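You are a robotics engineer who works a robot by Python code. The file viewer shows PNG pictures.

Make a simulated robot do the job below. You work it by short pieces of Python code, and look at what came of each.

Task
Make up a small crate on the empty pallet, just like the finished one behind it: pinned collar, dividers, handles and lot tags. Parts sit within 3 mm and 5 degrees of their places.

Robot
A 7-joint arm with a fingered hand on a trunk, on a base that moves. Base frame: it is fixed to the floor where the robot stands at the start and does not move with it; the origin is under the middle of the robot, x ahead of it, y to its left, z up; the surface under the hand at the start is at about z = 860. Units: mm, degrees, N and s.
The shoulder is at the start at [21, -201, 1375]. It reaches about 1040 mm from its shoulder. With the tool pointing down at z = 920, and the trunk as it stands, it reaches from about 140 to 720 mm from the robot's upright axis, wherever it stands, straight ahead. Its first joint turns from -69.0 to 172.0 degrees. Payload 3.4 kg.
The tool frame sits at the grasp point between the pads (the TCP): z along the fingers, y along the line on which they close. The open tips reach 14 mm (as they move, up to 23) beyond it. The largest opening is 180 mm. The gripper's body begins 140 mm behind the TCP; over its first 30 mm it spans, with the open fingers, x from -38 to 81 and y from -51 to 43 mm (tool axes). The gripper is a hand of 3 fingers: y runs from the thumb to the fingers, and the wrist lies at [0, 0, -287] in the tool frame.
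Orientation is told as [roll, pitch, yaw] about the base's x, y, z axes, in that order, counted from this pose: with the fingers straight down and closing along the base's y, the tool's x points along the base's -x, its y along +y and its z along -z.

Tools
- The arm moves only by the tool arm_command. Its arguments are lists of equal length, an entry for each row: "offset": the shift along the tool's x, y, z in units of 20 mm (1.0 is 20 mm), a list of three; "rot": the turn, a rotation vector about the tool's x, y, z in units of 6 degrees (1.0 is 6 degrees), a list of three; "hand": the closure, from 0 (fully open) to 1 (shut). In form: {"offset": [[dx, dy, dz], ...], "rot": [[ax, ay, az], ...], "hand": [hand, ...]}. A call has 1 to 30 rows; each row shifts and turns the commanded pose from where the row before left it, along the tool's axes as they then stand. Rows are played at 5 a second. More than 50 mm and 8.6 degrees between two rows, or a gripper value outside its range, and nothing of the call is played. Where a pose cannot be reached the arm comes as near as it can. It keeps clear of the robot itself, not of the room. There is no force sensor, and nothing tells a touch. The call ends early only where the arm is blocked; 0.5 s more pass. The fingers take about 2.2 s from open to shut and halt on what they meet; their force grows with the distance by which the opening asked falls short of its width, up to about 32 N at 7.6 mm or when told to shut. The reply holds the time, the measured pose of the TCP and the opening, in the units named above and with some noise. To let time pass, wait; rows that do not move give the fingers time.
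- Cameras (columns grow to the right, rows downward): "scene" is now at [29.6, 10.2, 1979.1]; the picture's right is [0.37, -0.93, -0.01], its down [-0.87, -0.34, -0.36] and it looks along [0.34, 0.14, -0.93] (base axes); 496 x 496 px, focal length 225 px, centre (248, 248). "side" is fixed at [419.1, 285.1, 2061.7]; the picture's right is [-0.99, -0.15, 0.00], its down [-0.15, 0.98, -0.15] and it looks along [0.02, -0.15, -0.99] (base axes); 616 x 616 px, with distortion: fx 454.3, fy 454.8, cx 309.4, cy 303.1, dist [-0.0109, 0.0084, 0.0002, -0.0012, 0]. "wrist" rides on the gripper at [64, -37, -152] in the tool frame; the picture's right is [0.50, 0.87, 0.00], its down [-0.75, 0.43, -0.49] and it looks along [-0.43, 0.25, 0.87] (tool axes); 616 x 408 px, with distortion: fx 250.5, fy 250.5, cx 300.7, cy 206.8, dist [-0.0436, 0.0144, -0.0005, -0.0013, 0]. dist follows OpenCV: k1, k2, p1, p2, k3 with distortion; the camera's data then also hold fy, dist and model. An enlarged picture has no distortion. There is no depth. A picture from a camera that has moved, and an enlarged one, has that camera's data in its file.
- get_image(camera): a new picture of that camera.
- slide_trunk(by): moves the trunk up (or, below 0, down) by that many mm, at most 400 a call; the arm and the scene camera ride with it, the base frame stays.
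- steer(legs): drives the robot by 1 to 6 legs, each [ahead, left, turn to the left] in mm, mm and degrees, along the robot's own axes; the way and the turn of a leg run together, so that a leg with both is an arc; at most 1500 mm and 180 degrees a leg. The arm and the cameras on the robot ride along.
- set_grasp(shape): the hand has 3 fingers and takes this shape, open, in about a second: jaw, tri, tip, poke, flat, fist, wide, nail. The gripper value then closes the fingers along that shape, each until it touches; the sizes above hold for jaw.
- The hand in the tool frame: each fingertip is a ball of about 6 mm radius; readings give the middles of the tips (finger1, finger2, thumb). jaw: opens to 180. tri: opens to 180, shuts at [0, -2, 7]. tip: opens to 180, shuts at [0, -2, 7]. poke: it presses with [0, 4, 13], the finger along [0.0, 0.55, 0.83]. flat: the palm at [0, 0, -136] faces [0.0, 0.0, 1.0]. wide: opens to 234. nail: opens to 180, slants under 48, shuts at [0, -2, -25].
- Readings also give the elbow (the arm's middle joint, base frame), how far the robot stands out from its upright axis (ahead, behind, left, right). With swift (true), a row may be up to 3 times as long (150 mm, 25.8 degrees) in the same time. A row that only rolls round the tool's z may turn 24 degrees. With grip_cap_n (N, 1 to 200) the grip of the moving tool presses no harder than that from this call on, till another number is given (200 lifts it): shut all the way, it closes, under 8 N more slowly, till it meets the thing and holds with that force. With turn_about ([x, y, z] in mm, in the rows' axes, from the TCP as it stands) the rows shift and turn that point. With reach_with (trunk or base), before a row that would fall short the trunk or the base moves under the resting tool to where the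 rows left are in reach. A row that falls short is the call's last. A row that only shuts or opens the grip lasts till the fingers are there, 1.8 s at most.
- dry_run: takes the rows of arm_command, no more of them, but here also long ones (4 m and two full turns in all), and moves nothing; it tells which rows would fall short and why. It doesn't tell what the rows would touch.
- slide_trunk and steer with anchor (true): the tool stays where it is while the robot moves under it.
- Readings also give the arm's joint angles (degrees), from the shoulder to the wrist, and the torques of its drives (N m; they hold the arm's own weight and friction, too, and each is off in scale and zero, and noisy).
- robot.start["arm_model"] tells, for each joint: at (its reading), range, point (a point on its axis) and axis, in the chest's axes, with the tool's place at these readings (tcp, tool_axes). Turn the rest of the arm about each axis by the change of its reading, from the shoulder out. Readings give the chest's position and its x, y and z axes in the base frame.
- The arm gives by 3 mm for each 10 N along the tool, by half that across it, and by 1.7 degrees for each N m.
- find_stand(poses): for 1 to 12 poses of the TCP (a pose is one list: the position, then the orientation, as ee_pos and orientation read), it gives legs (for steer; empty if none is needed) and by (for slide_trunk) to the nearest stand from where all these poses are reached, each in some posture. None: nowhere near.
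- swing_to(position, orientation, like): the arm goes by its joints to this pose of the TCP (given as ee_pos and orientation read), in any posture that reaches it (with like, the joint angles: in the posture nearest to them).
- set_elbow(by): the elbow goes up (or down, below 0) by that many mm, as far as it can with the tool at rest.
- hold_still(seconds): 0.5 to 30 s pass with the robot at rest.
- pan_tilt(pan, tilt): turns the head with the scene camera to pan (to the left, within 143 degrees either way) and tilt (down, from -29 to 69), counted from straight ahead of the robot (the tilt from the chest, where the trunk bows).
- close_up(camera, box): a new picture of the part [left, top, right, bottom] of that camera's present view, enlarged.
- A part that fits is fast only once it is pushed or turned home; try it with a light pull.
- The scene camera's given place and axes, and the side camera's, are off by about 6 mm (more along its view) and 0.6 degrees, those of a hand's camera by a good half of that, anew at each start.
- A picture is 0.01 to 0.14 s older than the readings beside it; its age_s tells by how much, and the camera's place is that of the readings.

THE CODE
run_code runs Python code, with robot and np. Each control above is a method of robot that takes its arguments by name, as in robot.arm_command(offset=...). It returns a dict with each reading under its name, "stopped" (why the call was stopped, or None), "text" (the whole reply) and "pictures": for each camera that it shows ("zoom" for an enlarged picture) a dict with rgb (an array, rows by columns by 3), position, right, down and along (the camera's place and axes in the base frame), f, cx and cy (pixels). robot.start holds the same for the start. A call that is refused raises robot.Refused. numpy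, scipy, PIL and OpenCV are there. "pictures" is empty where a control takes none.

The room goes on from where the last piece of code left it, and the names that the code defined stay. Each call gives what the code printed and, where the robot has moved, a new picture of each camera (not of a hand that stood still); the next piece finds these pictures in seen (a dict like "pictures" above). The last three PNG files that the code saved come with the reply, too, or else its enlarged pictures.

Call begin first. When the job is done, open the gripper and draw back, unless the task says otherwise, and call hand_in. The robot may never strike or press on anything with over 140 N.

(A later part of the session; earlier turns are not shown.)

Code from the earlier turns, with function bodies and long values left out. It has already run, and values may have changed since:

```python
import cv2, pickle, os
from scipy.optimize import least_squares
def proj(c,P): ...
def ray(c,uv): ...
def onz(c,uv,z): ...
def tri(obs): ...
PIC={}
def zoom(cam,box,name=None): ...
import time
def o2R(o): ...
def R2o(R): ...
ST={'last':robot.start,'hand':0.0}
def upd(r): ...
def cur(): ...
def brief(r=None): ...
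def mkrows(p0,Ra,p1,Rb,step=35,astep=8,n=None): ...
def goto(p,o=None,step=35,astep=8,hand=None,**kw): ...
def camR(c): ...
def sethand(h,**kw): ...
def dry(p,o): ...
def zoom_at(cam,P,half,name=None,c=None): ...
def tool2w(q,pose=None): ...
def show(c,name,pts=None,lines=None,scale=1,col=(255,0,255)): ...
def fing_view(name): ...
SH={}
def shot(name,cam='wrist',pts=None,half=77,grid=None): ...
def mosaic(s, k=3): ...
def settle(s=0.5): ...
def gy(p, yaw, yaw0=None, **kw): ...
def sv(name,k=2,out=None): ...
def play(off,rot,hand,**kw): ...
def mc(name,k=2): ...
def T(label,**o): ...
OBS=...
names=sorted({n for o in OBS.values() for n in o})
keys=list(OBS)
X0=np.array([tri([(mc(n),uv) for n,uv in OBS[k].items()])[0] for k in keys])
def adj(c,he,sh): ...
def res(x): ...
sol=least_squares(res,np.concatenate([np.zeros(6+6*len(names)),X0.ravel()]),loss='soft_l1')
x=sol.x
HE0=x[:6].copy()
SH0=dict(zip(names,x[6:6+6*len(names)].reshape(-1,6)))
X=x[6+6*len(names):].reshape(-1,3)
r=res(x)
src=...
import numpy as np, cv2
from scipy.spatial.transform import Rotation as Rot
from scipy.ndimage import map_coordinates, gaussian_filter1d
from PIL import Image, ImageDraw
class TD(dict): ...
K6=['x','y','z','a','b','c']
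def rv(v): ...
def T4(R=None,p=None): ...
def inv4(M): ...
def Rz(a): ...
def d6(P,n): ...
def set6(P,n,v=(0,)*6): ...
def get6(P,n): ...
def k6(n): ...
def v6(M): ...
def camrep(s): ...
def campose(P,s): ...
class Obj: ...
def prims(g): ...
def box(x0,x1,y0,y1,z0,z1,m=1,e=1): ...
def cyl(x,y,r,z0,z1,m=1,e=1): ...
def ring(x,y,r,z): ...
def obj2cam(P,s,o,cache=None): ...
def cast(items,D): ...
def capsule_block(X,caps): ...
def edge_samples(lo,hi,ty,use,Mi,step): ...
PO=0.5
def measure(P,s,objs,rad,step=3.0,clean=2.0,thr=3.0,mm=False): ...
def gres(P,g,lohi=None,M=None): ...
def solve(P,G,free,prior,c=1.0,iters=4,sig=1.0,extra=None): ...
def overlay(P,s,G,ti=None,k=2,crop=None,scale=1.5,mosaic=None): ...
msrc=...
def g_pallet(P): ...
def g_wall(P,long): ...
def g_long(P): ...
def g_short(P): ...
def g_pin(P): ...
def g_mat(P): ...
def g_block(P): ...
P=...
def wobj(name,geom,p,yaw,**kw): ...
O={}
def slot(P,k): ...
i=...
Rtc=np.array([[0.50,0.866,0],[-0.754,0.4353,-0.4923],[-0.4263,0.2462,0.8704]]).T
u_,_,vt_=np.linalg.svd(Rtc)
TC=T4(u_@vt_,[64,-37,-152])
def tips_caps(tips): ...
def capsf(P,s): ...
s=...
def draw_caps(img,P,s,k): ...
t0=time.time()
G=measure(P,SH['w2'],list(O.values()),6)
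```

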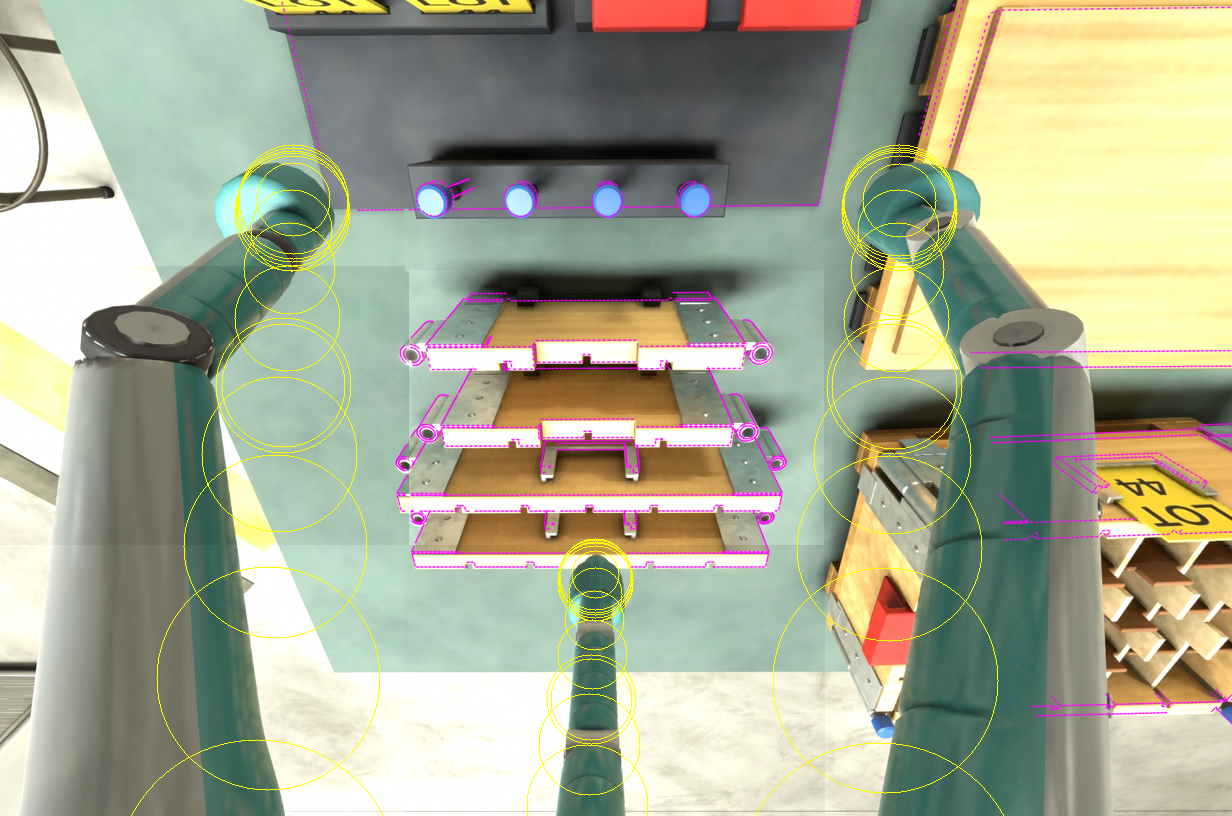

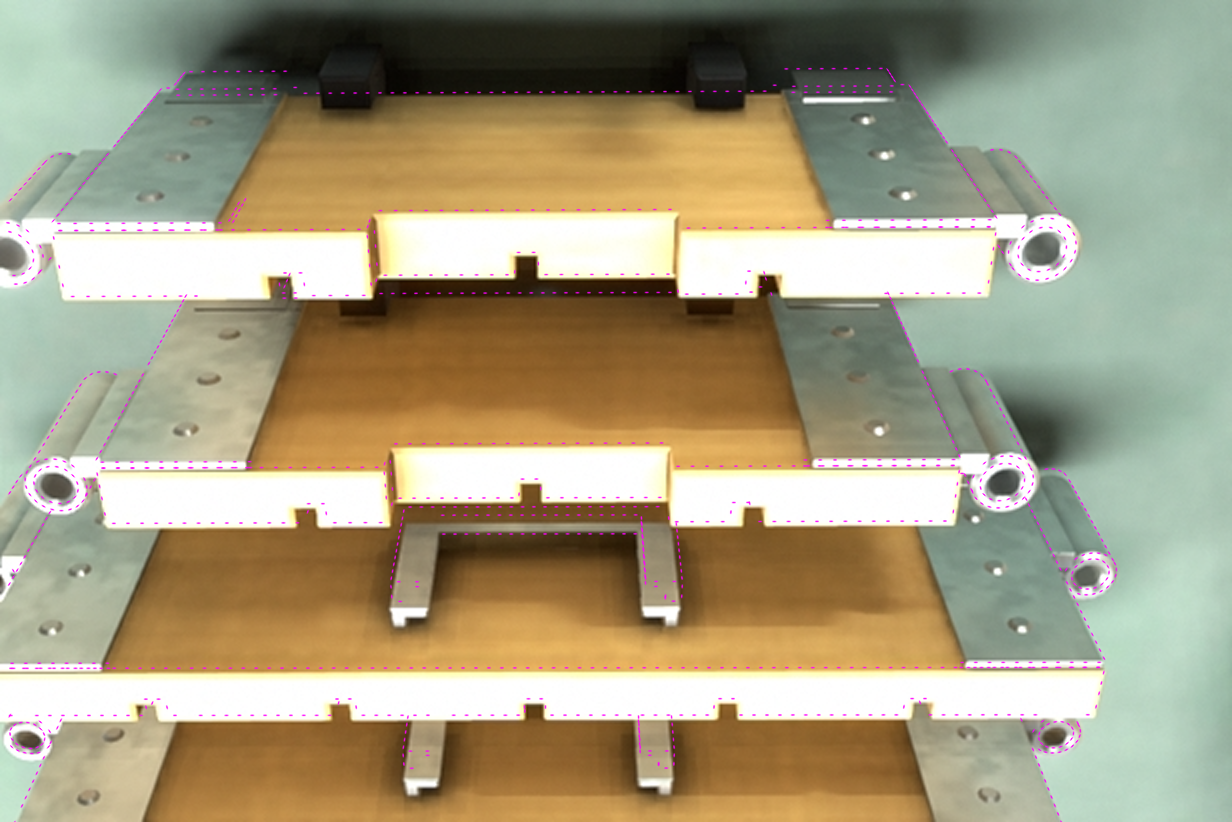

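```python
def wfull(): 
    f=robot.start['pictures']['wrist']; M=TC@d6(P,'he_wrist'); d=dict(f); d.update(position=M[:3,3],right=M[:3,0],down=M[:3,1],along=M[:3,2]); return d
cw=wfull()
for uv in [(75,165),(137,102),(118,174),(240,155),(143,180),(258,163)]:
    d=ray(cw,uv); print(uv,cw['position']-d*cw['position'][0]/d[0])
_shot0=shot
def shot(name,cam='wrist',**kw):
    s=_shot0(name,cam,**kw); s['capsf']=capsf; set6(P,'S'+name); return s
gy([420,100,1150],-60)
def tilt(yaw,ax,ang): return rv(np.array(ax)*ang)@o2R([0,0,yaw])
goto([470,30,1130],tilt(-30,[0,1,0],-30)); settle(); brief(); shot('t1',grid=3)
goto([470,30,1130],tilt(-30,[0,1,0],25)); settle(); brief(); shot('t2',grid=3)
goto([520,0,1130],tilt(-100,[1,0,0],-25)); settle(); brief(); shot('t3',grid=3)
goto([520,30,1130],tilt(20,[1,0,0],30)); settle(); brief(); shot('t4',grid=3)
ST['yaw']=20
gy([480,-380,1200],0); settle(); brief()
shot('side0','side',pts=[[408,110,910],[408,280,910],[690,130,990],[690,320,990],[560,-70,960],[560,-230,960],[350,-80,900],[350,-240,900],[340,530,940],[500,450,940],[500,610,940]],half=52)
shot('scene0','scene',pts=[[408,194,910],[690,230,960],[560,-150,930],[350,-160,900],[420,530,900]],half=42)
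pickle.dump({k:{a:b for a,b in s.items() if a not in('capsf','mate')} for k,s in SH.items()},open('sh.pkl','wb'))
Image.fromarray(SH['t1']['full']['rgb']).save('a0.png')
```

```text
(75, 165) [  0.   -83.42 -75.91]
(137, 102) [   0.   -104.98   -2.04]
(118, 174) [  0.   -72.71 -70.64]
(240, 155) [ -0.   -41.31  -0.68]
(143, 180) [ -0.   -65.38 -67.6 ]
(258, 163) [ -0.   -29.18   1.55]
t 159.6 pos [469.6, 31.9, 1132.9] ori [16.0, -25.5, -33.8] w 180.0 stop None 
   q [121.3, 17.4, -120.2, 138.3, 67.7, -69.9, 64.7] elb [351.6, -291.3, 1554.7] tips [[84.0, 48.0, 7.2], [-84.0, 48.8, 8.2], [-0.9, -95.9, 8.2]]
t 162.0 pos [469.9, 29.5, 1128.5] ori [-13.4, 21.4, -32.7] w 180.0 stop None 
   q [106.8, 13.8, -105.7, 88.7, 130.1, -88.3, 8.7] elb [389.6, -265.3, 1474.9] tips [[84.0, 48.0, 7.2], [-84.0, 48.8, 8.2], [-0.9, -95.9, 8.2]]
t 165.2 pos [522.6, -0.6, 1130.0] ori [4.9, -24.5, -100.9] w 180.0 stop None 
   q [124.7, -3.9, -126.8, 95.2, 122.1, -79.1, 87.2] elb [347.0, -149.1, 1575.8] tips [[84.0, 48.0, 7.2], [-84.0, 48.8, 8.2], [-0.9, -95.9, 8.2]]
t 169.5 pos [517.1, 30.3, 1130.8] ori [28.7, -9.6, 17.1] w 180.0 stop None 
   q [112.4, 36.8, -113.3, 116.1, 113.3, -45.6, -41.6] elb [327.3, -405.5, 1483.2] tips [[84.0, 48.0, 7.2], [-84.0, 48.8, 8.2], [-0.9, -95.9, 8.2]]
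t 173.0 pos [483.3, -379.7, 1201.2] ori [-0.2, -0.2, 0.2] w 180.0 stop None 
   q [132.7, 68.0, -121.8, 116.2, 106.4, -91.1, -46.2] elb [158.1, -547.2, 1475.8] tips [[84.0, 48.0, 7.2], [-84.0, 48.8, 8.2], [-0.9, -95.9, 8.2]]
at 173 s; pictures: scene, wrist, side, a0.png
```

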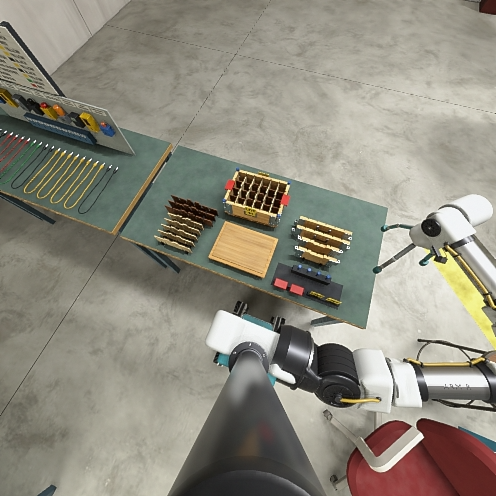

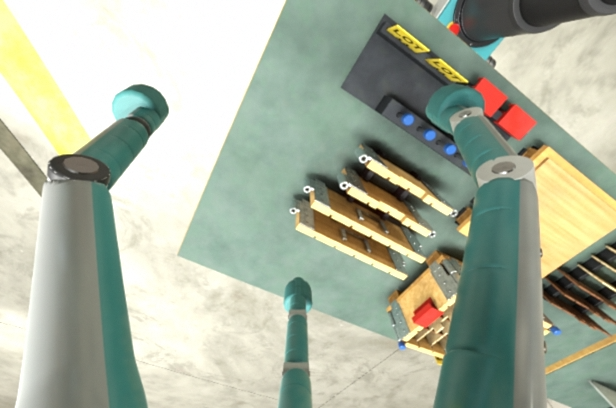

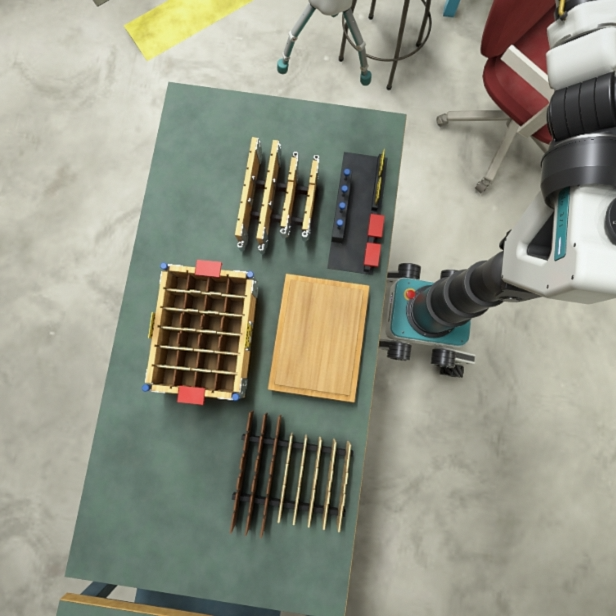

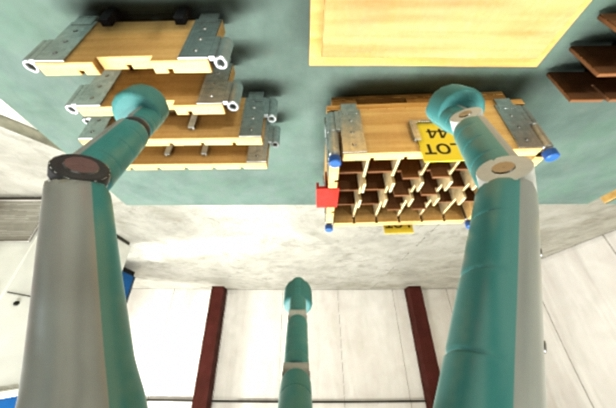

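```python
def tips_caps(tips):
    caps=[]
    for t,az in zip(tips,[30,150,270]):
        e=np.array([np.cos(np.radians(az)),np.sin(np.radians(az)),0]); t=np.array(t,float); r=t@e
        f=lambda v:e*v[0]+[0,0,v[1]]
        b=np.array([28,-136.]); m=np.array([np.interp(r,[5,20,34,60,96],[58,65.4,72.7,81,83.4]),np.interp(r,[5,20,34,96],[-66,-68,-71,-76])])
        q=np.array([r+8,t[2]-1]); q2=q+(m-q)/np.linalg.norm(m-q)*10
        caps+=[(f(b),f(m),10.5),(f(m),f(q),9.5),(f(q2),f(q),15.5)]
    return caps
P.update(hz0=38,hz1=42,hz2=74,dp=49.5,lp=45.5,H=88)
O['blk']=wobj('blk',g_block,[400.8,-166,912],0.7)
O['rails']=Obj('rails',lambda P:[box(272,325,-100,0,860,912,1,0),box(292,318,-325,-170,860,935,1,0),box(470,670,-116,-104,860,885,1,0),box(470,670,-208,-196,860,885,1,0)],lambda P:np.eye(4),use=False)
for n in ['SW1','SW2','LW1','LW2']: P[n+'.z']+=2
PRI={}
for k,s_ in zip(K6,[4,4,4,.5,.5,.5]): PRI['he_wrist.'+k]=(0,s_)
for c in('side','scene'):
    for k,s_ in zip(K6,[8,8,12,.8,.8,.8]): PRI['he_%s.%s'%(c,k)]=(0,s_)
def shotpri(n,sp=0.8,sa=0.06):
    for k,s_ in zip(K6,[sp]*3+[sa]*3): PRI['S%s.%s'%(n,k)]=(0,s_)
for n in SH: shotpri(n)
def stats(G):
    d={}
    for g in G:
        if 'r' in g and len(g['r']): d.setdefault(g['s']['name'],[]).append(g['r'])
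    return {k:(len(np.concatenate(v)),round(float(np.median(np.abs(np.concatenate(v)))),2)) for k,v in d.items()}
def fit(shots,objs,free,rads=(8,4,2.5),mm=False,step=3.0,verbose=True,extra=None):
    for rad in rads:
        G=[]
        for n in shots: G+=measure(P,SH[n],objs,rad,step=step,mm=mm)
        sd=solve(P,G,free,PRI,c=max(0.8,rad/3) if not mm else max(0.8,rad*1.2),extra=extra)
    if verbose: print(stats(G))
    return G,sd
base=['c1','c2','p1','p2','s1','s2','w2','w3','w4']
flat=lambda n:[n+'.x',n+'.y',n+'.z',n+'.c']
objfree=flat('pal')+flat('cpal')+flat('mat')+flat('blk')+sum([k6(n) for n in['SW1','SW2','LW1','LW2']],[])+sum([['pin%d.%s'%(i,k) for k in 'xyz'] for i in range(4)],[])
dims=['DX','DY','PX','PY','PH','T','H','LL','SL','KY','KX','lp','dp','nw','nd','k1','k3','kx','kr','kc','cpz','phr','phh','MX','MY','BX','BY','BZ','hy1','hy2','hz0','hz1','hz2']
t0=time.time()
G,sd=fit(base,list(O.values()),k6('he_wrist')+sum([k6('S'+n) for n in base],[])+objfree+dims,rads=(7,5,3),step=4)
print(time.time()-t0)
print({k:round(P[k],2) for k in dims}); print(get6(P,'he_wrist'))
for n in ['pal','cpal','mat','blk','SW1','SW2','LW1','LW2']: print(n,v6(O[n].pose(P)))
Image.fromarray(draw_caps(overlay(P,SH['s1'],G,mosaic=mosaic),P,SH['s1'],2)).save('a0.png')
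Image.fromarray(overlay(P,SH['p2'],G,mosaic=mosaic)).save('a1.png')
```

```text
{'c1': (1762, 0.42), 'c2': (1494, 0.38), 'p1': (1968, 0.45), 'p2': (1826, 0.33), 's1': (1408, 0.43), 's2': (1436, 0.47), 'w2': (2117, 0.31), 'w3': (1799, 0.35), 'w4': (2386, 0.24)}
18.028456926345825
{'DX': np.float64(111.11), 'DY': np.float64(151.4), 'PX': np.float64(96.37), 'PY': np.float64(136.14), 'PH': np.float64(6.68), 'T': np.float64(14.49), 'H': np.float64(90.07), 'LL': np.float64(134.32), 'SL': np.float64(93.92), 'KY': np.float64(145.29), 'KX': np.float64(104.97), 'lp': np.float64(46.44), 'dp': np.float64(49.5), 'nw': np.float64(31.12), 'nd': np.float64(9.92), 'k1': np.float64(44.03), 'k3': np.float64(86.3), 'kx': np.float64(-0.94), 'kr': np.float64(7.5), 'kc': np.float64(4.37), 'cpz': np.float64(90.14), 'phr': np.float64(7.98), 'phh': np.float64(10.83), 'MX': np.float64(67.13), 'MY': np.float64(171.76), 'BX': np.float64(15.16), 'BY': np.float64(95.28), 'BZ': np.float64(47.13), 'hy1': np.float64(35.18), 'hy2': np.float64(26.31), 'hz0': np.float64(35.73), 'hz1': np.float64(39.88), 'hz2': np.float64(72.87)}
[ 2.33  2.4   2.05 -0.14 -0.03 -0.15]
pal [407.54 195.39 905.07   0.     0.     0.42]
cpal [692.92 231.05 905.42   0.     0.     3.08]
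mat [ 348.13 -168.15  861.98    0.      0.      0.41]
blk [ 400.03 -167.87  908.87    0.      0.      0.44]
SW1 [ 485.59 -157.06  875.38   -0.08   -0.01    0.36]
SW2 [ 541.25 -156.7   875.33   -0.09   -0.14    0.36]
LW1 [ 596.78 -156.25  875.51   -0.04   -0.11    0.39]
LW2 [ 652.21 -155.95  875.5    -0.03   -0.09    0.4 ]
at 173 s; pictures: a0.png, a1.png
```

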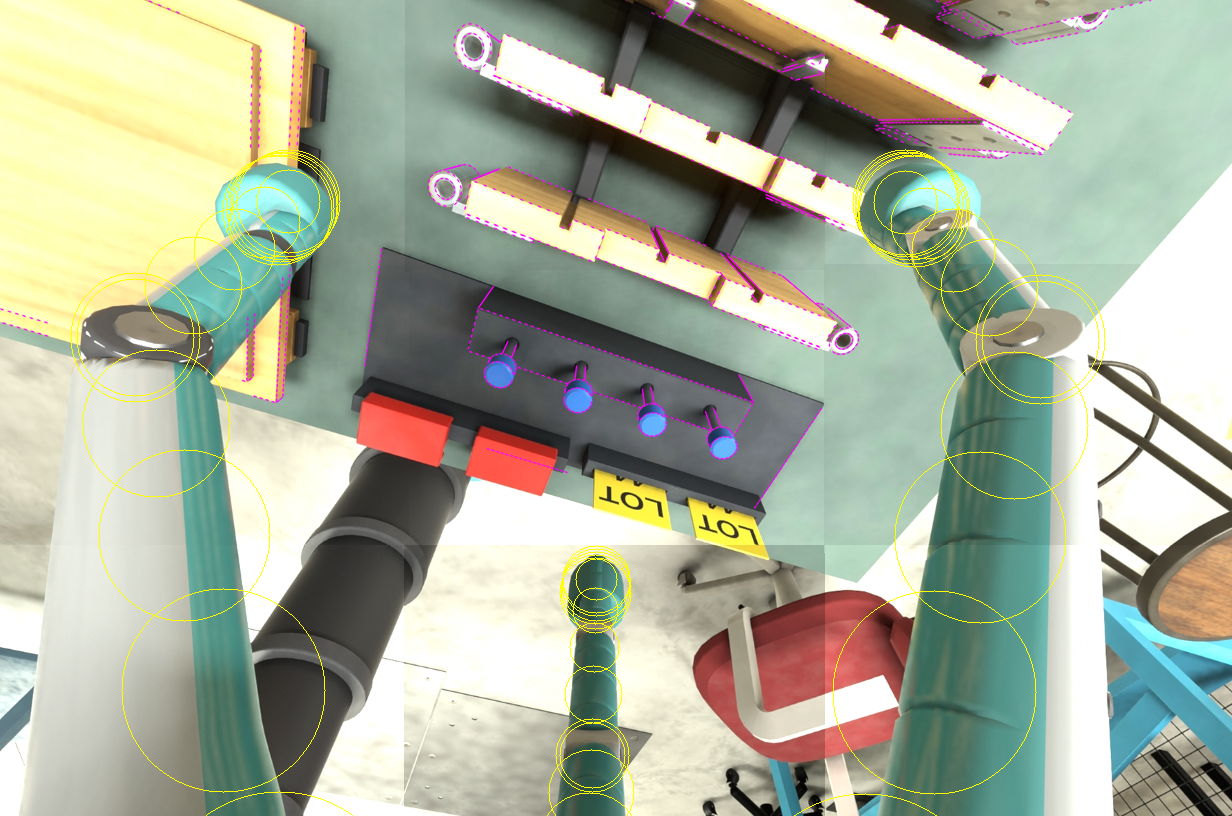

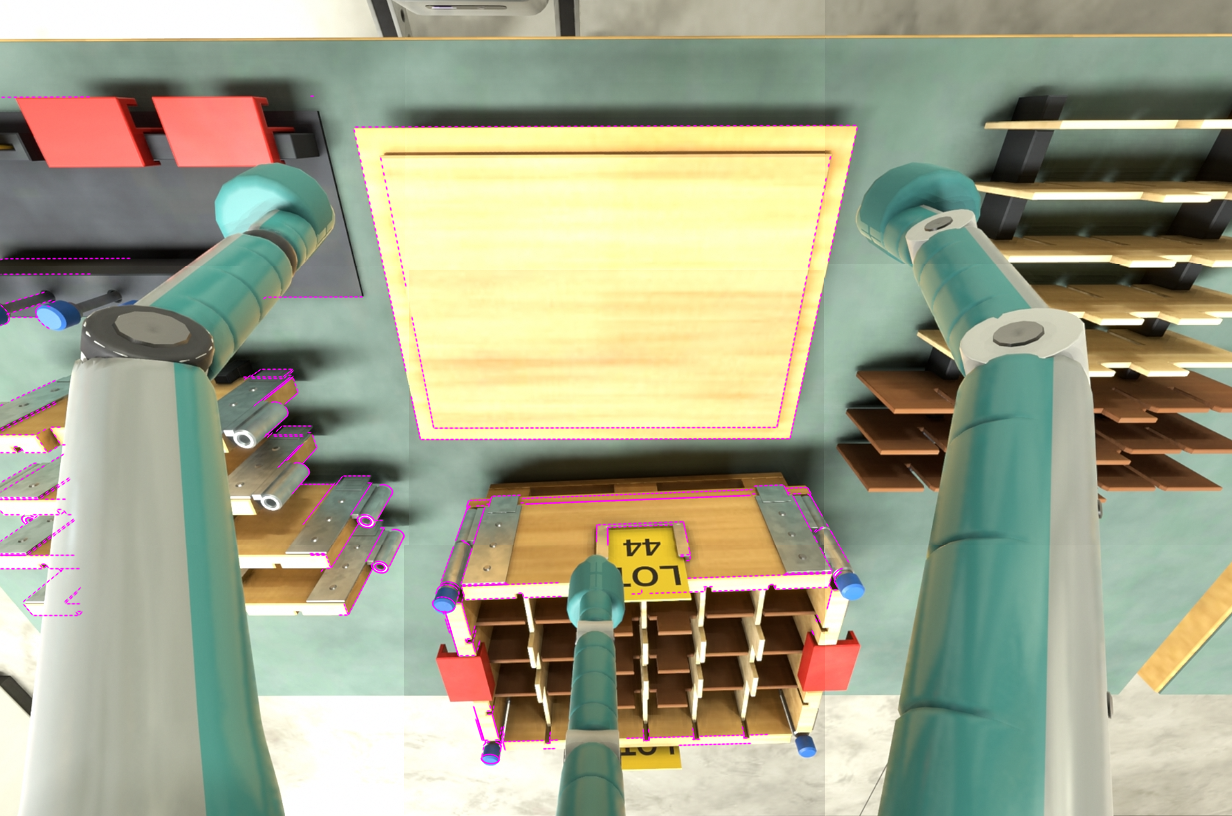

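```python
cw=wfull()
for uv in [(75,165),(78,407),(137,102),(118,174),(95,407),(143,180),(100,407)]:
    d=ray(cw,uv); print(uv,cw['position']-d*cw['position'][0]/d[0])
def tips_caps(tips):
    caps=[]
    for t,az in zip(tips,[30,150,270]):
        e=np.array([np.cos(np.radians(az)),np.sin(np.radians(az)),0]); t=np.array(t,float); r=t@e
        f=lambda v:e*v[0]+[0,0,v[1]]
        b=np.array([np.interp(r,[20,96],[38,42]),-130.]); m=np.array([np.interp(r,[5,20,34,60,96],[58,65.4,72.7,81,83.4]),np.interp(r,[5,20,34,96],[-66,-68,-71,-76])])
        q=np.array([r+np.interp(r,[20,96],[8,10]),t[2]-np.interp(r,[20,96],[1,5])]); q2=q+(m-q)/np.linalg.norm(m-q)*10
        caps+=[(f(b),f(m),10),(f(m),f(q),9.5),(f(q2),f(q),15.5)]
    return caps
OB=list(O.values())
new=['t1','t2','t3','t4','d1','d2','p3','w1']
for n in new:
    G,sd=fit([n],OB,k6('S'+n),rads=(12,7,3),step=4); print(get6(P,'S'+n))
for n,c in(('side0','side'),('scene0','scene')):
    s=SH[n]
    if c=='side':
        pts=[(PIC['s_crate'],uv,O[o].pose(P)[:3,3]+[0,0,10.8]) for uv,o in[((155,44),'cpin1'),((497,77),'cpin0'),((82,527),'cpin2'),((439,562),'cpin3')]]
        pts+=[(PIC['s_pal'],uv,(O['pal'].pose(P)@[a*P['DX'],b*P['DY'],0,1])[:3]) for uv,a,b in[((163,38),1,-1),((517,88),-1,-1),((454,582),-1,1),((87,527),1,1)]]
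    else:
        pts=[(PIC['h_crate'],uv,O[o].pose(P)[:3,3]+[0,0,10.8]) for uv,o in[((434,131),'cpin1'),((372,324),'cpin0'),((132,52),'cpin2'),((53,234),'cpin3')]]
        pts+=[(PIC['h_crate'],uv,(O['pal'].pose(P)@[a*P['DX'],b*P['DY'],0,1])[:3]) for uv,a,b in[((368,462),1,-1),((61,358),1,1)]]
    f=lambda x:np.concatenate([proj(adj(c_,x,np.zeros(6)),X)[0]-uv for c_,uv,X in pts]+[x/[8,8,12,.8,.8,.8]])
    so=least_squares(f,np.zeros(6)); print(c,so.x,np.abs(so.fun).max()); set6(P,'he_'+c,so.x)
    G,sd=fit([n],OB,k6('he_'+c),rads=(10,6,3),step=4); print(get6(P,'he_'+c))
allw=base+new
dims2=dims+['gd','gw','pt','pw','tz0','tx1','k0','k2','hx1','DT','psr','ty0','ty1']
G,sd=fit(allw+['side0','scene0'],OB,k6('he_wrist')+k6('he_side')+k6('he_scene')+sum([k6('S'+n) for n in allw],[])+objfree+dims2,rads=(4,2.5),step=3)
print({k:round(float(P[k]),2) for k in dims2}); print(get6(P,'he_wrist'),[round(sd[k],2) for k in k6('he_wrist')],get6(P,'he_side'),get6(P,'he_scene'))
for n in ['pal','cpal','mat','blk','SW1','SW2','LW1','LW2']: print(n,v6(O[n].pose(P)))
for n in allw: print(n,get6(P,'S'+n))
Image.fromarray(draw_caps(overlay(P,SH['d2'],G,mosaic=mosaic),P,SH['d2'],2)).save('a0.png')
```

```text
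(75, 165) [  0.   -84.69 -73.43]
(78, 407) [   0.    -41.08 -132.37]
(137, 102) [   0.   -106.3     1.16]
(118, 174) [  0.   -73.86 -68.12]
(95, 407) [   0.    -38.7  -131.91]
(143, 180) [  0.   -66.44 -65.05]
(100, 407) [   0.    -37.98 -131.76]
{'t1': (1869, 0.45)}
[ 0.64  0.14 -0.21 -0.12 -0.1   0.03]
{'t2': (2354, 0.4)}
[-0.26 -0.52 -0.71 -0.01 -0.04  0.06]
{'t3': (2087, 0.4)}
[-0.18  0.21 -0.67 -0.01 -0.04 -0.01]
{'t4': (1732, 0.45)}
[ 1.82  0.15  0.87 -0.01 -0.11 -0.06]
{'d1': (1157, 0.59)}
[-1.35 -1.01 -0.22  0.02 -0.09 -0.12]
{'d2': (1009, 0.62)}
[ 1.94  0.64 -0.1  -0.02  0.01  0.  ]
{'p3': (1168, 0.5)}
[ 0.95 -0.1   2.24 -0.04  0.02 -0.03]
{'w1': (2943, 0.38)}
[-0.73 -1.05 -0.8  -0.05 -0.05 -0.03]
side [  0.64   3.1  -18.48   0.11  -0.05   0.19] 1.5396170924931936
{'side0': (2626, 0.46)}
[ -4.83  -0.91 -15.59  -0.09   0.2    0.15]
scene [  0.1    1.47 -14.32   0.16  -0.24   0.19] 1.332882773961387
{'scene0': (2277, 0.24)}
[ -2.4    2.24 -13.27   0.2   -0.14   0.2 ]
{'c1': (2313, 0.26), 'c2': (1812, 0.28), 'p1': (3173, 0.25), 'p2': (2556, 0.25), 's1': (1787, 0.29), 's2': (2116, 0.23), 'w2': (2951, 0.23), 'w3': (2228, 0.22), 'w4': (3268, 0.18), 't1': (2493, 0.28), 't2': (2959, 0.23), 't3': (2686, 0.25), 't4': (2239, 0.27), 'd1': (1574, 0.29), 'd2': (1457, 0.27), 'p3': (1487, 0.3), 'w1': (3873, 0.25), 'side0': (3379, 0.26), 'scene0': (2839, 0.14)}
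{'DX': 110.04, 'DY': 150.0, 'PX': 95.63, 'PY': 135.38, 'PH': 6.42, 'T': 14.29, 'H': 89.19, 'LL': 133.15, 'SL': 93.18, 'KY': 144.13, 'KX': 104.11, 'lp': 46.04, 'dp': 49.05, 'nw': 30.88, 'nd': 10.02, 'k1': 42.92, 'k3': 84.9, 'kx': -0.98, 'kr': 7.47, 'kc': 3.85, 'cpz': 90.73, 'phr': 7.96, 'phh': 10.05, 'MX': 66.64, 'MY': 170.31, 'BX': 15.02, 'BY': 94.89, 'BZ': 45.85, 'hy1': 35.1, 'hy2': 25.95, 'hz0': 34.16, 'hz1': 38.33, 'hz2': 71.41, 'gd': 4.97, 'gw': 4.77, 'pt': 1.62, 'pw': 32.2, 'tz0': 11.1, 'tx1': 2.5, 'k0': 4.33, 'k2': 45.1, 'hx1': 5.3, 'DT': 11.5, 'psr': 2.96, 'ty0': 28.68, 'ty1': 4.07}
[ 2.17  1.82  4.18 -0.18 -0.02 -0.21] [np.float64(0.23), np.float64(0.44), np.float64(0.66), np.float64(0.02), np.float64(0.03), np.float64(0.04)] [-4.41 -1.76 -6.69 -0.07  0.17  0.08] [ 0.28  1.67 -5.02  0.18 -0.2   0.14]
pal [408.26 193.73 906.02   0.     0.     0.47]
cpal [691.3  229.44 906.34   0.     0.     3.15]
mat [ 349.63 -167.08  863.09    0.      0.      0.47]
blk [ 401.17 -166.53  909.15    0.      0.      0.48]
SW1 [ 486.13 -155.96  876.33   -0.04    0.02    0.46]
SW2 [ 541.26 -155.58  876.41   -0.1    -0.03    0.45]
LW1 [ 596.33 -155.06  876.46   -0.05   -0.06    0.47]
LW2 [ 651.36 -154.58  876.49   -0.01   -0.06    0.49]
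c1 [-0.67  0.25  1.6  -0.01  0.01 -0.02]
c2 [ 0.43  0.76 -1.34 -0.04  0.03 -0.  ]
p1 [-0.7  -0.02  0.3  -0.02 -0.04 -0.02]
p2 [-0.19  0.37 -0.2   0.01  0.01  0.05]
s1 [ 0.7  -1.    0.35  0.05  0.07  0.04]
s2 [ 0.47  0.58 -0.21  0.01 -0.05  0.  ]
w2 [-0.77 -0.85 -0.03  0.07  0.06  0.03]
w3 [-0.94  0.26  0.2   0.02 -0.03 -0.01]
w4 [ 0.65 -0.74 -0.06  0.02  0.11 -0.04]
t1 [ 0.13 -0.12 -0.11 -0.07 -0.04  0.07]
t2 [-0.5   0.15 -0.42  0.   -0.04  0.06]
t3 [ 0.05 -0.19 -0.79  0.02 -0.01 -0.  ]
t4 [ 1.27 -0.46  0.49  0.02 -0.07 -0.06]
d1 [-0.45  0.56 -0.19  0.02 -0.03 -0.08]
d2 [ 0.72  1.61 -0.57 -0.04 -0.01  0.03]
p3 [ 0.21 -0.72  1.52 -0.    0.05 -0.01]
w1 [-0.34 -0.36 -0.36 -0.06 -0.01 -0.03]
at 173 s; pictures: a0.png
```

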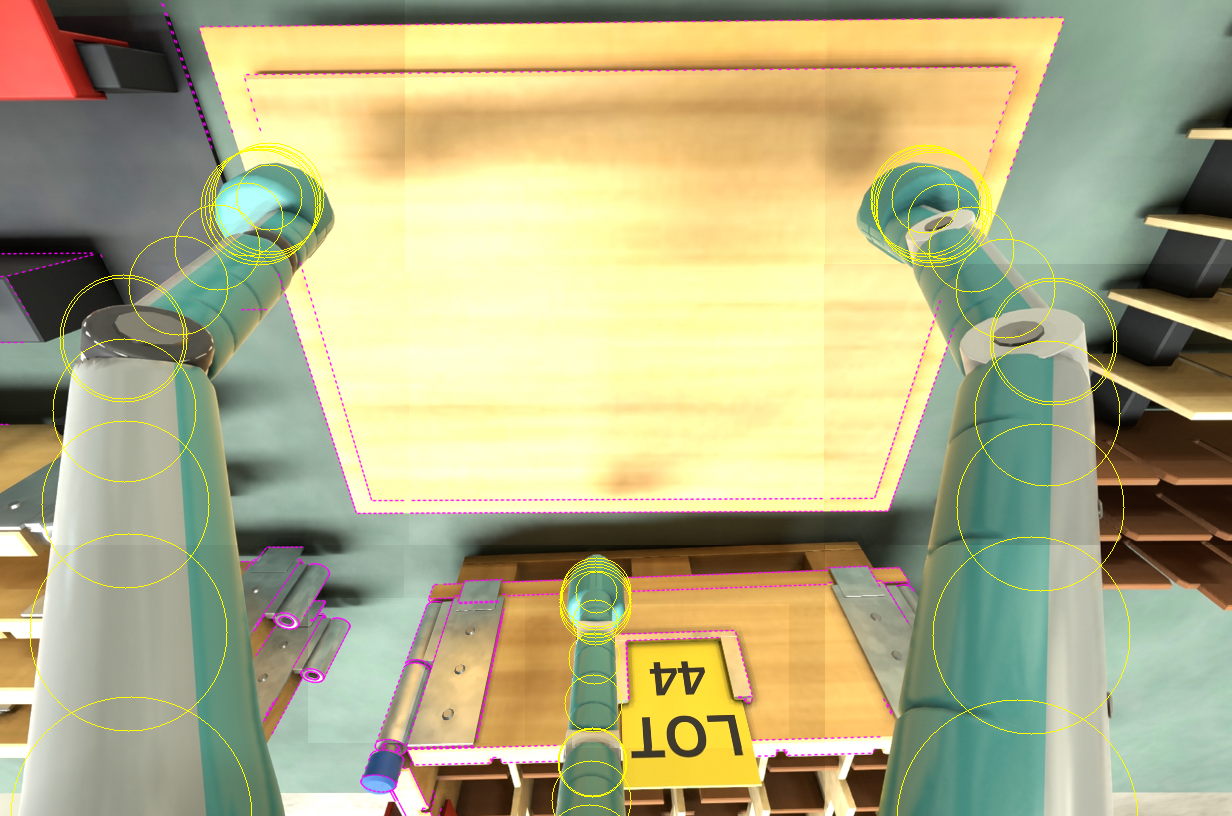

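```python
Ms=[inv4(T4(o2R(SH[n]['rd']['orientation']),SH[n]['rd']['ee_pos']))@camrep(SH[n]) for n in allw]
dv=np.array([v6(inv4(TC)@M) for M in Ms]); print(dv.mean(0),dv.std(0))
TC=TC@T4(rv(dv.mean(0)[3:]),None); print(TC)
P.update(DX=110,DY=150,PX=95.5,PY=135.5,PH=6.2,T=14.2,H=89.5,LL=133.1,SL=93.1,KY=144,KX=104,lp=46,dp=49,nw=31,nd=10,kx=-1,kr=7.5,gd=5,gw=4.8)
G,sd=fit(allw+['side0','scene0'],OB,k6('he_wrist')+k6('he_side')+k6('he_scene')+sum([k6('S'+n) for n in allw],[])+objfree+['H','k1','k3','cpz'],rads=(2.5,),step=3,verbose=False)
print(get6(P,'he_wrist'),P['H'])
for n in ['pal','cpal','mat','blk','SW1','SW2','LW1','LW2']: print(n,v6(O[n].pose(P)))
def HE(): return TC@d6(P,'he_wrist')
def toolpose(s): return campose(P,s)@inv4(HE())
def rdpose(): p,R=cur(); return T4(R,p)
r=upd(robot.steer(legs=[[0,100,0]])); print(r['text'])
```

```text
[ 0.1   0.22 -0.14  0.01 -0.01 -0.01] [1.02 0.82 1.14 0.08 0.07 0.05]
[[   0.5    -0.75   -0.43   64.  ]
 [   0.87    0.44    0.25  -37.  ]
 [   0.     -0.49    0.87 -152.  ]
 [   0.      0.      0.      1.  ]]
[ 2.13  1.81  4.27 -0.18 -0.01 -0.22] 89.2110817687704
pal [408.26 193.69 906.13   0.     0.     0.48]
cpal [691.07 229.33 906.48   0.     0.     3.17]
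mat [ 349.74 -167.14  863.15    0.      0.      0.5 ]
blk [ 401.26 -166.46  909.32    0.      0.      0.5 ]
SW1 [ 486.16 -155.86  876.43   -0.04    0.04    0.47]
SW2 [ 541.23 -155.43  876.48   -0.08   -0.      0.46]
LW1 [ 596.27 -154.93  876.56   -0.04   -0.02    0.48]
LW2 [ 651.26 -154.45  876.59   -0.01   -0.03    0.5 ]
t: 174.9
ee_pos: [485.3, -244.0, 1210.5]
orientation: [-1.8, -0.1, 0.2]
grip_width: 180.0
shape: jaw
fingertips: [[84.0, 48.0, 7.2], [-84.0, 48.8, 8.2], [-0.9, -95.9, 8.2]]
joint angles: [132.6, 68.7, -122.0, 115.6, 106.1, -91.2, -47.5]
joint torques: [14.0, -7.0, 8.15, -3.2, -1.08, -0.2, 0.14]
elbow: [151.4, -446.0, 1472.5]
trunk travel left (down, up): [-479.0, 63.0]
robot x, y, heading: [6.1, 104.4, -0.2]
stands out: [578.0, 277.0, 267.0, 591.0]
chest position: [6.2, 141.7, 1372.4]
chest axes: [[1.0, -0.0047, -0.005], [0.0046, 0.9996, -0.0275], [0.0051, 0.0275, 0.9996]]
head pan, tilt: [21.6, 68.8]
at 175 s; pictures: scene, wrist, side
```

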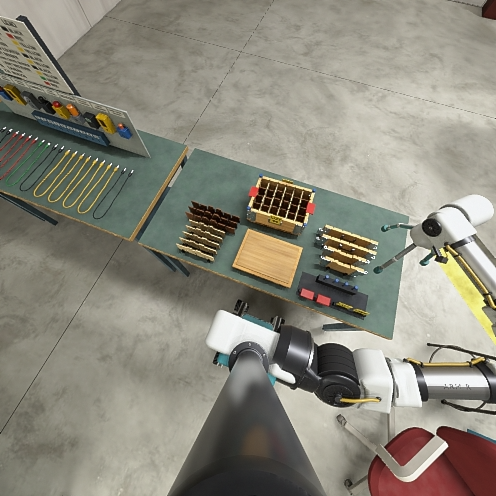

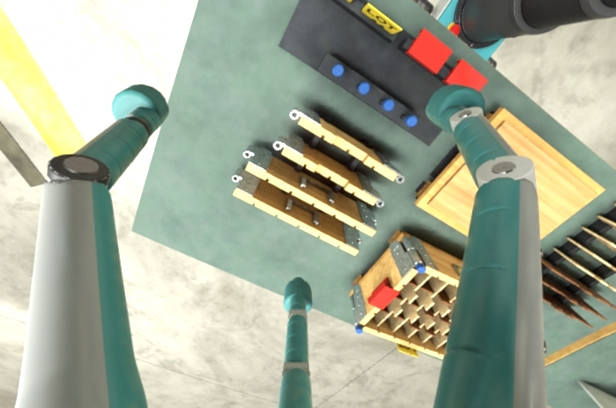

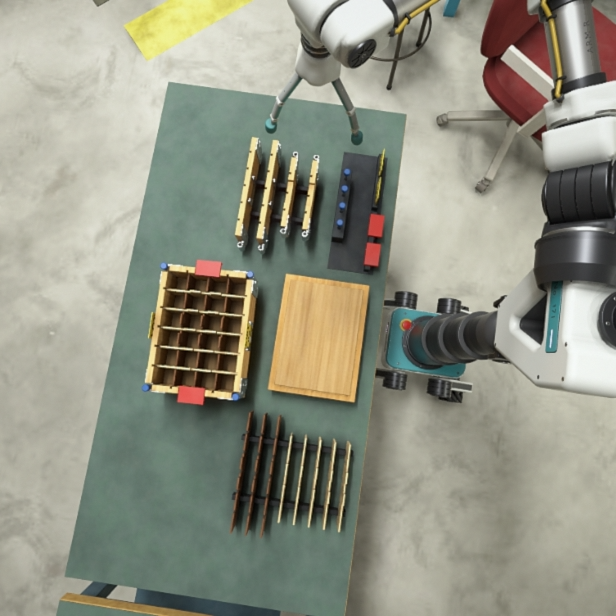

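```python
for i in range(8):
    r=settle(); print(r['t'],r['ee_pos'],r['orientation'],r['chest position'],r['robot x, y, heading'])
```

```text
175.5 [484.3, -288.0, 1194.2] [0.4, 0.1, 0.3] [5.1, 61.4, 1371.0] [-2.8, 102.1, 0.0]
176.0 [484.1, -276.5, 1201.8] [-0.2, 0.0, 0.0] [5.8, 115.2, 1372.7] [-0.9, 101.2, -0.1]
176.5 [483.3, -252.7, 1207.4] [-1.1, -0.2, 0.5] [5.6, 102.0, 1372.5] [1.8, 110.4, -0.3]
177.0 [481.9, -306.1, 1193.1] [1.0, -0.1, -0.2] [3.8, 73.7, 1373.2] [-1.4, 97.5, -0.2]
177.5 [483.3, -238.5, 1211.1] [-1.7, -0.2, 0.5] [5.0, 133.1, 1372.8] [-1.6, 114.4, -0.2]
178.0 [482.6, -302.9, 1192.8] [1.0, 0.1, -0.2] [4.0, 60.9, 1370.9] [-1.3, 99.1, -0.7]
178.5 [483.2, -254.6, 1206.7] [-1.2, -0.2, 0.3] [5.9, 128.2, 1372.7] [1.2, 109.4, -0.2]
179.0 [482.5, -275.2, 1201.5] [-0.1, 0.0, 0.0] [4.7, 81.3, 1372.5] [-1.0, 105.0, -0.2]
at 179 s; pictures: scene, wrist, side
```

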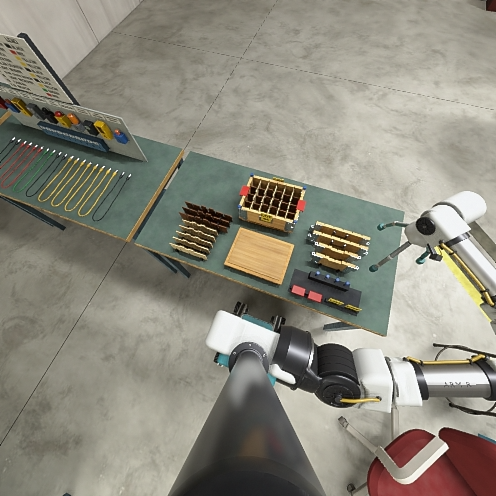

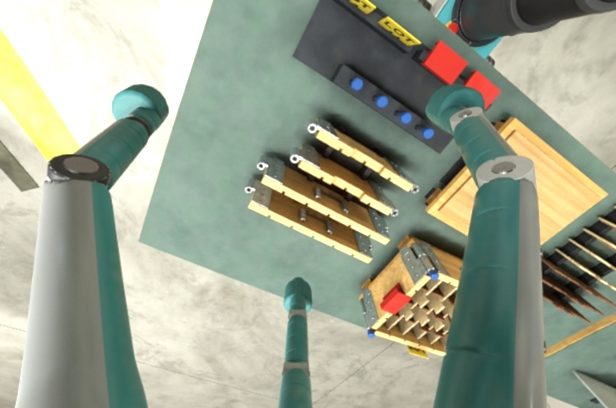

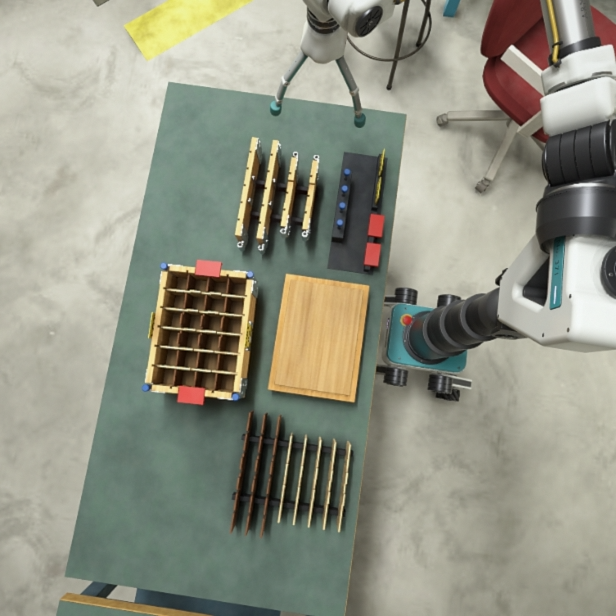

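```python
for k in range(3):
    settle(8)
    v=[]
    for i in range(5):
        r=settle(); v.append(r['chest position']+r['robot x, y, heading'])
    print(r['t'],np.ptp(v,axis=0),np.mean(v,axis=0))
```

```text
189.6 [0.8 1.1 0.9 0.  0.3 0. ] [   5.08   97.98 1373.62   -1.    104.64   -0.2 ]
200.1 [0. 0. 0. 0. 0. 0.] [   5.2   97.6 1373.8   -1.   104.7   -0.2]
210.7 [0. 0. 0. 0. 0. 0.] [   5.2   97.6 1373.8   -1.   104.7   -0.2]
at 211 s; pictures: scene, wrist, side
```

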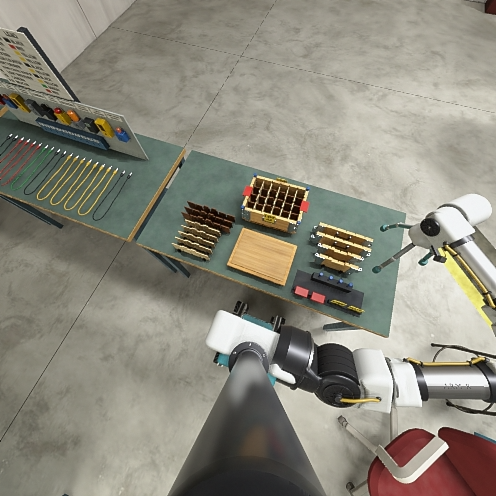

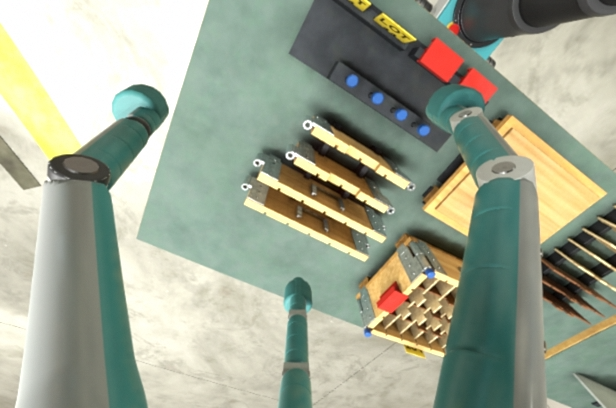

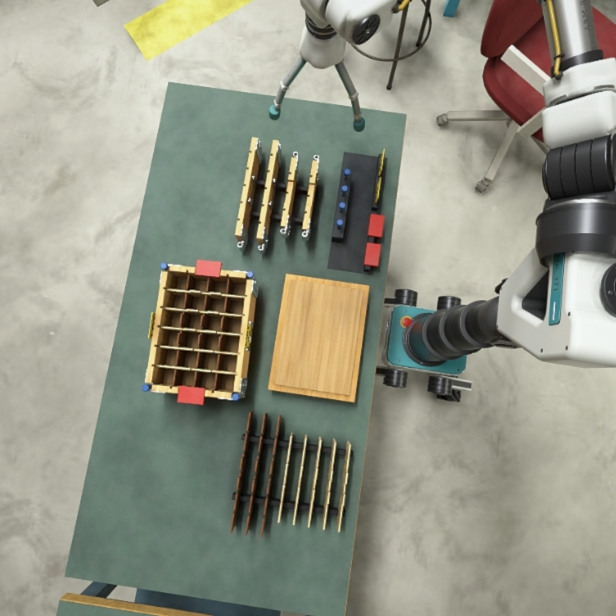

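```python
CNT=[0]
def active(): return list(O.values())
def look(free=(),grid=3,pts=None,half=60,rads=(9,4,2.5),objs=None,verbose=False,sp=1.0,**kw):
    CNT[0]+=1; n='L%d'%CNT[0]
    s=shot(n,grid=grid,pts=pts,half=half); shotpri(n,sp,0.08)
    G,sd=fit([n],objs or active(),k6('S'+n)+list(free),rads=rads,verbose=verbose,**kw)
    s['G']=G; s['sd']=sd; ST['look']=s
    for k in list(SH):
        if k.startswith('L') and int(k[1:])<CNT[0]-40: SH.pop(k)
    return s
def ypr(M): return np.concatenate([M[:3,3],R2o(M[:3,:3])])
def move_from(Tnow,Tto,step=20,astep=5,n=None,wait=0.5,**kw):
    off,rot=mkrows(Tnow[:3,3],Tnow[:3,:3],Tto[:3,3],Tto[:3,:3],step,astep,n)
    r=play(off,rot,[ST['hand']]*len(off),**kw)
    if wait: r=settle(wait)
    return r
def shift(d,step=10,wait=0.5,**kw):
    A=rdpose(); B=A.copy(); B[:3,3]+=d; return move_from(A,B,step=step,wait=wait,**kw)
sethand(0.85)
gy([560,-200,1120],-45,step=20,astep=5); gy([648,-154.5,1040],-89.5,step=20,astep=5); settle(1); brief()
s=look(grid=2,verbose=True); T0=toolpose(s); print(ypr(T0),get6(P,'S'+s['name']))
cmd=np.zeros(3)
for d in [(0,0,0),(.5,0,0),(.5,0,0),(-.5,0,0),(-.5,0,0),(0,.5,0),(0,.5,0),(0,-1,0),(0,0,-10),(0,0,-10),(0,0,20)]:
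    cmd=cmd+d; shift(np.array(d,float)); s=look(grid=2); print(cmd,ypr(toolpose(s))-ypr(T0)-np.r_[cmd,0,0,0],np.array(ST['last']['ee_pos'])-T0[:3,3]-cmd,ST['last']['joint angles'])
```

```text
t 219.5 pos [649.8, -154.0, 1042.5] ori [0.4, 0.0, -89.3] w 27.2 stop None 
   q [107.0, 37.6, -122.1, 88.1, 104.4, -69.2, 43.3] elb [332.5, -309.3, 1449.4] tips [[17.3, 9.8, 7.0], [-17.6, 9.9, 6.6], [0.3, -20.1, 7.4]]
{'L1': (1469, 0.18)}
[ 649.34 -153.35 1042.63    0.45   -0.03  -89.33] [ 0.05 -0.55 -0.32 -0.03  0.02 -0.03]
[0. 0. 0.] [ 0.04  0.13 -0.05 -0.01 -0.01  0.01] [ 0.46 -0.45 -0.23] [107.0, 37.6, -122.1, 88.1, 104.4, -69.2, 43.3]
[0.5 0.  0. ] [ 0.52 -0.13 -0.56 -0.02  0.02  0.01] [-0.04 -0.45 -2.13] [106.9, 37.5, -122.0, 87.9, 104.4, -69.2, 43.2]
[1. 0. 0.] [ 0.   -0.18 -0.5  -0.01  0.02  0.  ] [-0.54 -0.55 -2.03] [106.9, 37.5, -122.0, 87.9, 104.4, -69.2, 43.2]
[0.5 0.  0. ] [ 1.45 -0.3  -0.97 -0.01  0.    0.02] [ 1.06 -0.45 -0.33] [106.8, 37.4, -122.0, 87.6, 104.4, -69.3, 43.0]
[0. 0. 0.] [ 0.99 -1.25 -0.41 -0.03  0.02  0.02] [ 0.16 -0.95 -0.23] [107.6, 37.1, -123.3, 87.8, 105.2, -68.5, 42.8]
[0.  0.5 0. ] [ 1.31 -0.07 -0.94 -0.02  0.02  0.01] [ 0.86  0.05 -3.23] [107.5, 37.0, -123.2, 87.7, 105.2, -68.5, 43.0]
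[0. 1. 0.] [ 1.29 -0.64 -0.87 -0.01  0.02  0.  ] [ 0.86 -0.55 -3.13] [107.5, 37.0, -123.2, 87.7, 105.2, -68.5, 43.0]
[0. 0. 0.] [ 1.3   0.35 -0.86 -0.01  0.02  0.  ] [ 0.86  0.45 -3.13] [107.5, 37.0, -123.2, 87.7, 105.2, -68.5, 43.0]
[  0.   0. -10.] [ 2.52 -0.49 -1.5  -0.01  0.03  0.02] [ 1.86 -0.85 -2.43] [106.4, 36.8, -123.2, 87.2, 104.6, -67.7, 42.9]
[  0.   0. -20.] [ 1.55 -0.6  -1.6  -0.02  0.03  0.01] [ 1.36 -0.95 -3.23] [105.5, 36.9, -123.3, 87.3, 103.9, -67.0, 43.1]
[0. 0. 0.] [ 1.11 -1.46 -1.73  0.01  0.02  0.01] [ 0.76 -2.25 -2.93] [107.0, 37.4, -122.4, 87.8, 104.5, -68.9, 43.0]
at 231 s; pictures: scene, wrist, side, 545_zoom.png, 546_zoom.png, 547_zoom.png
```

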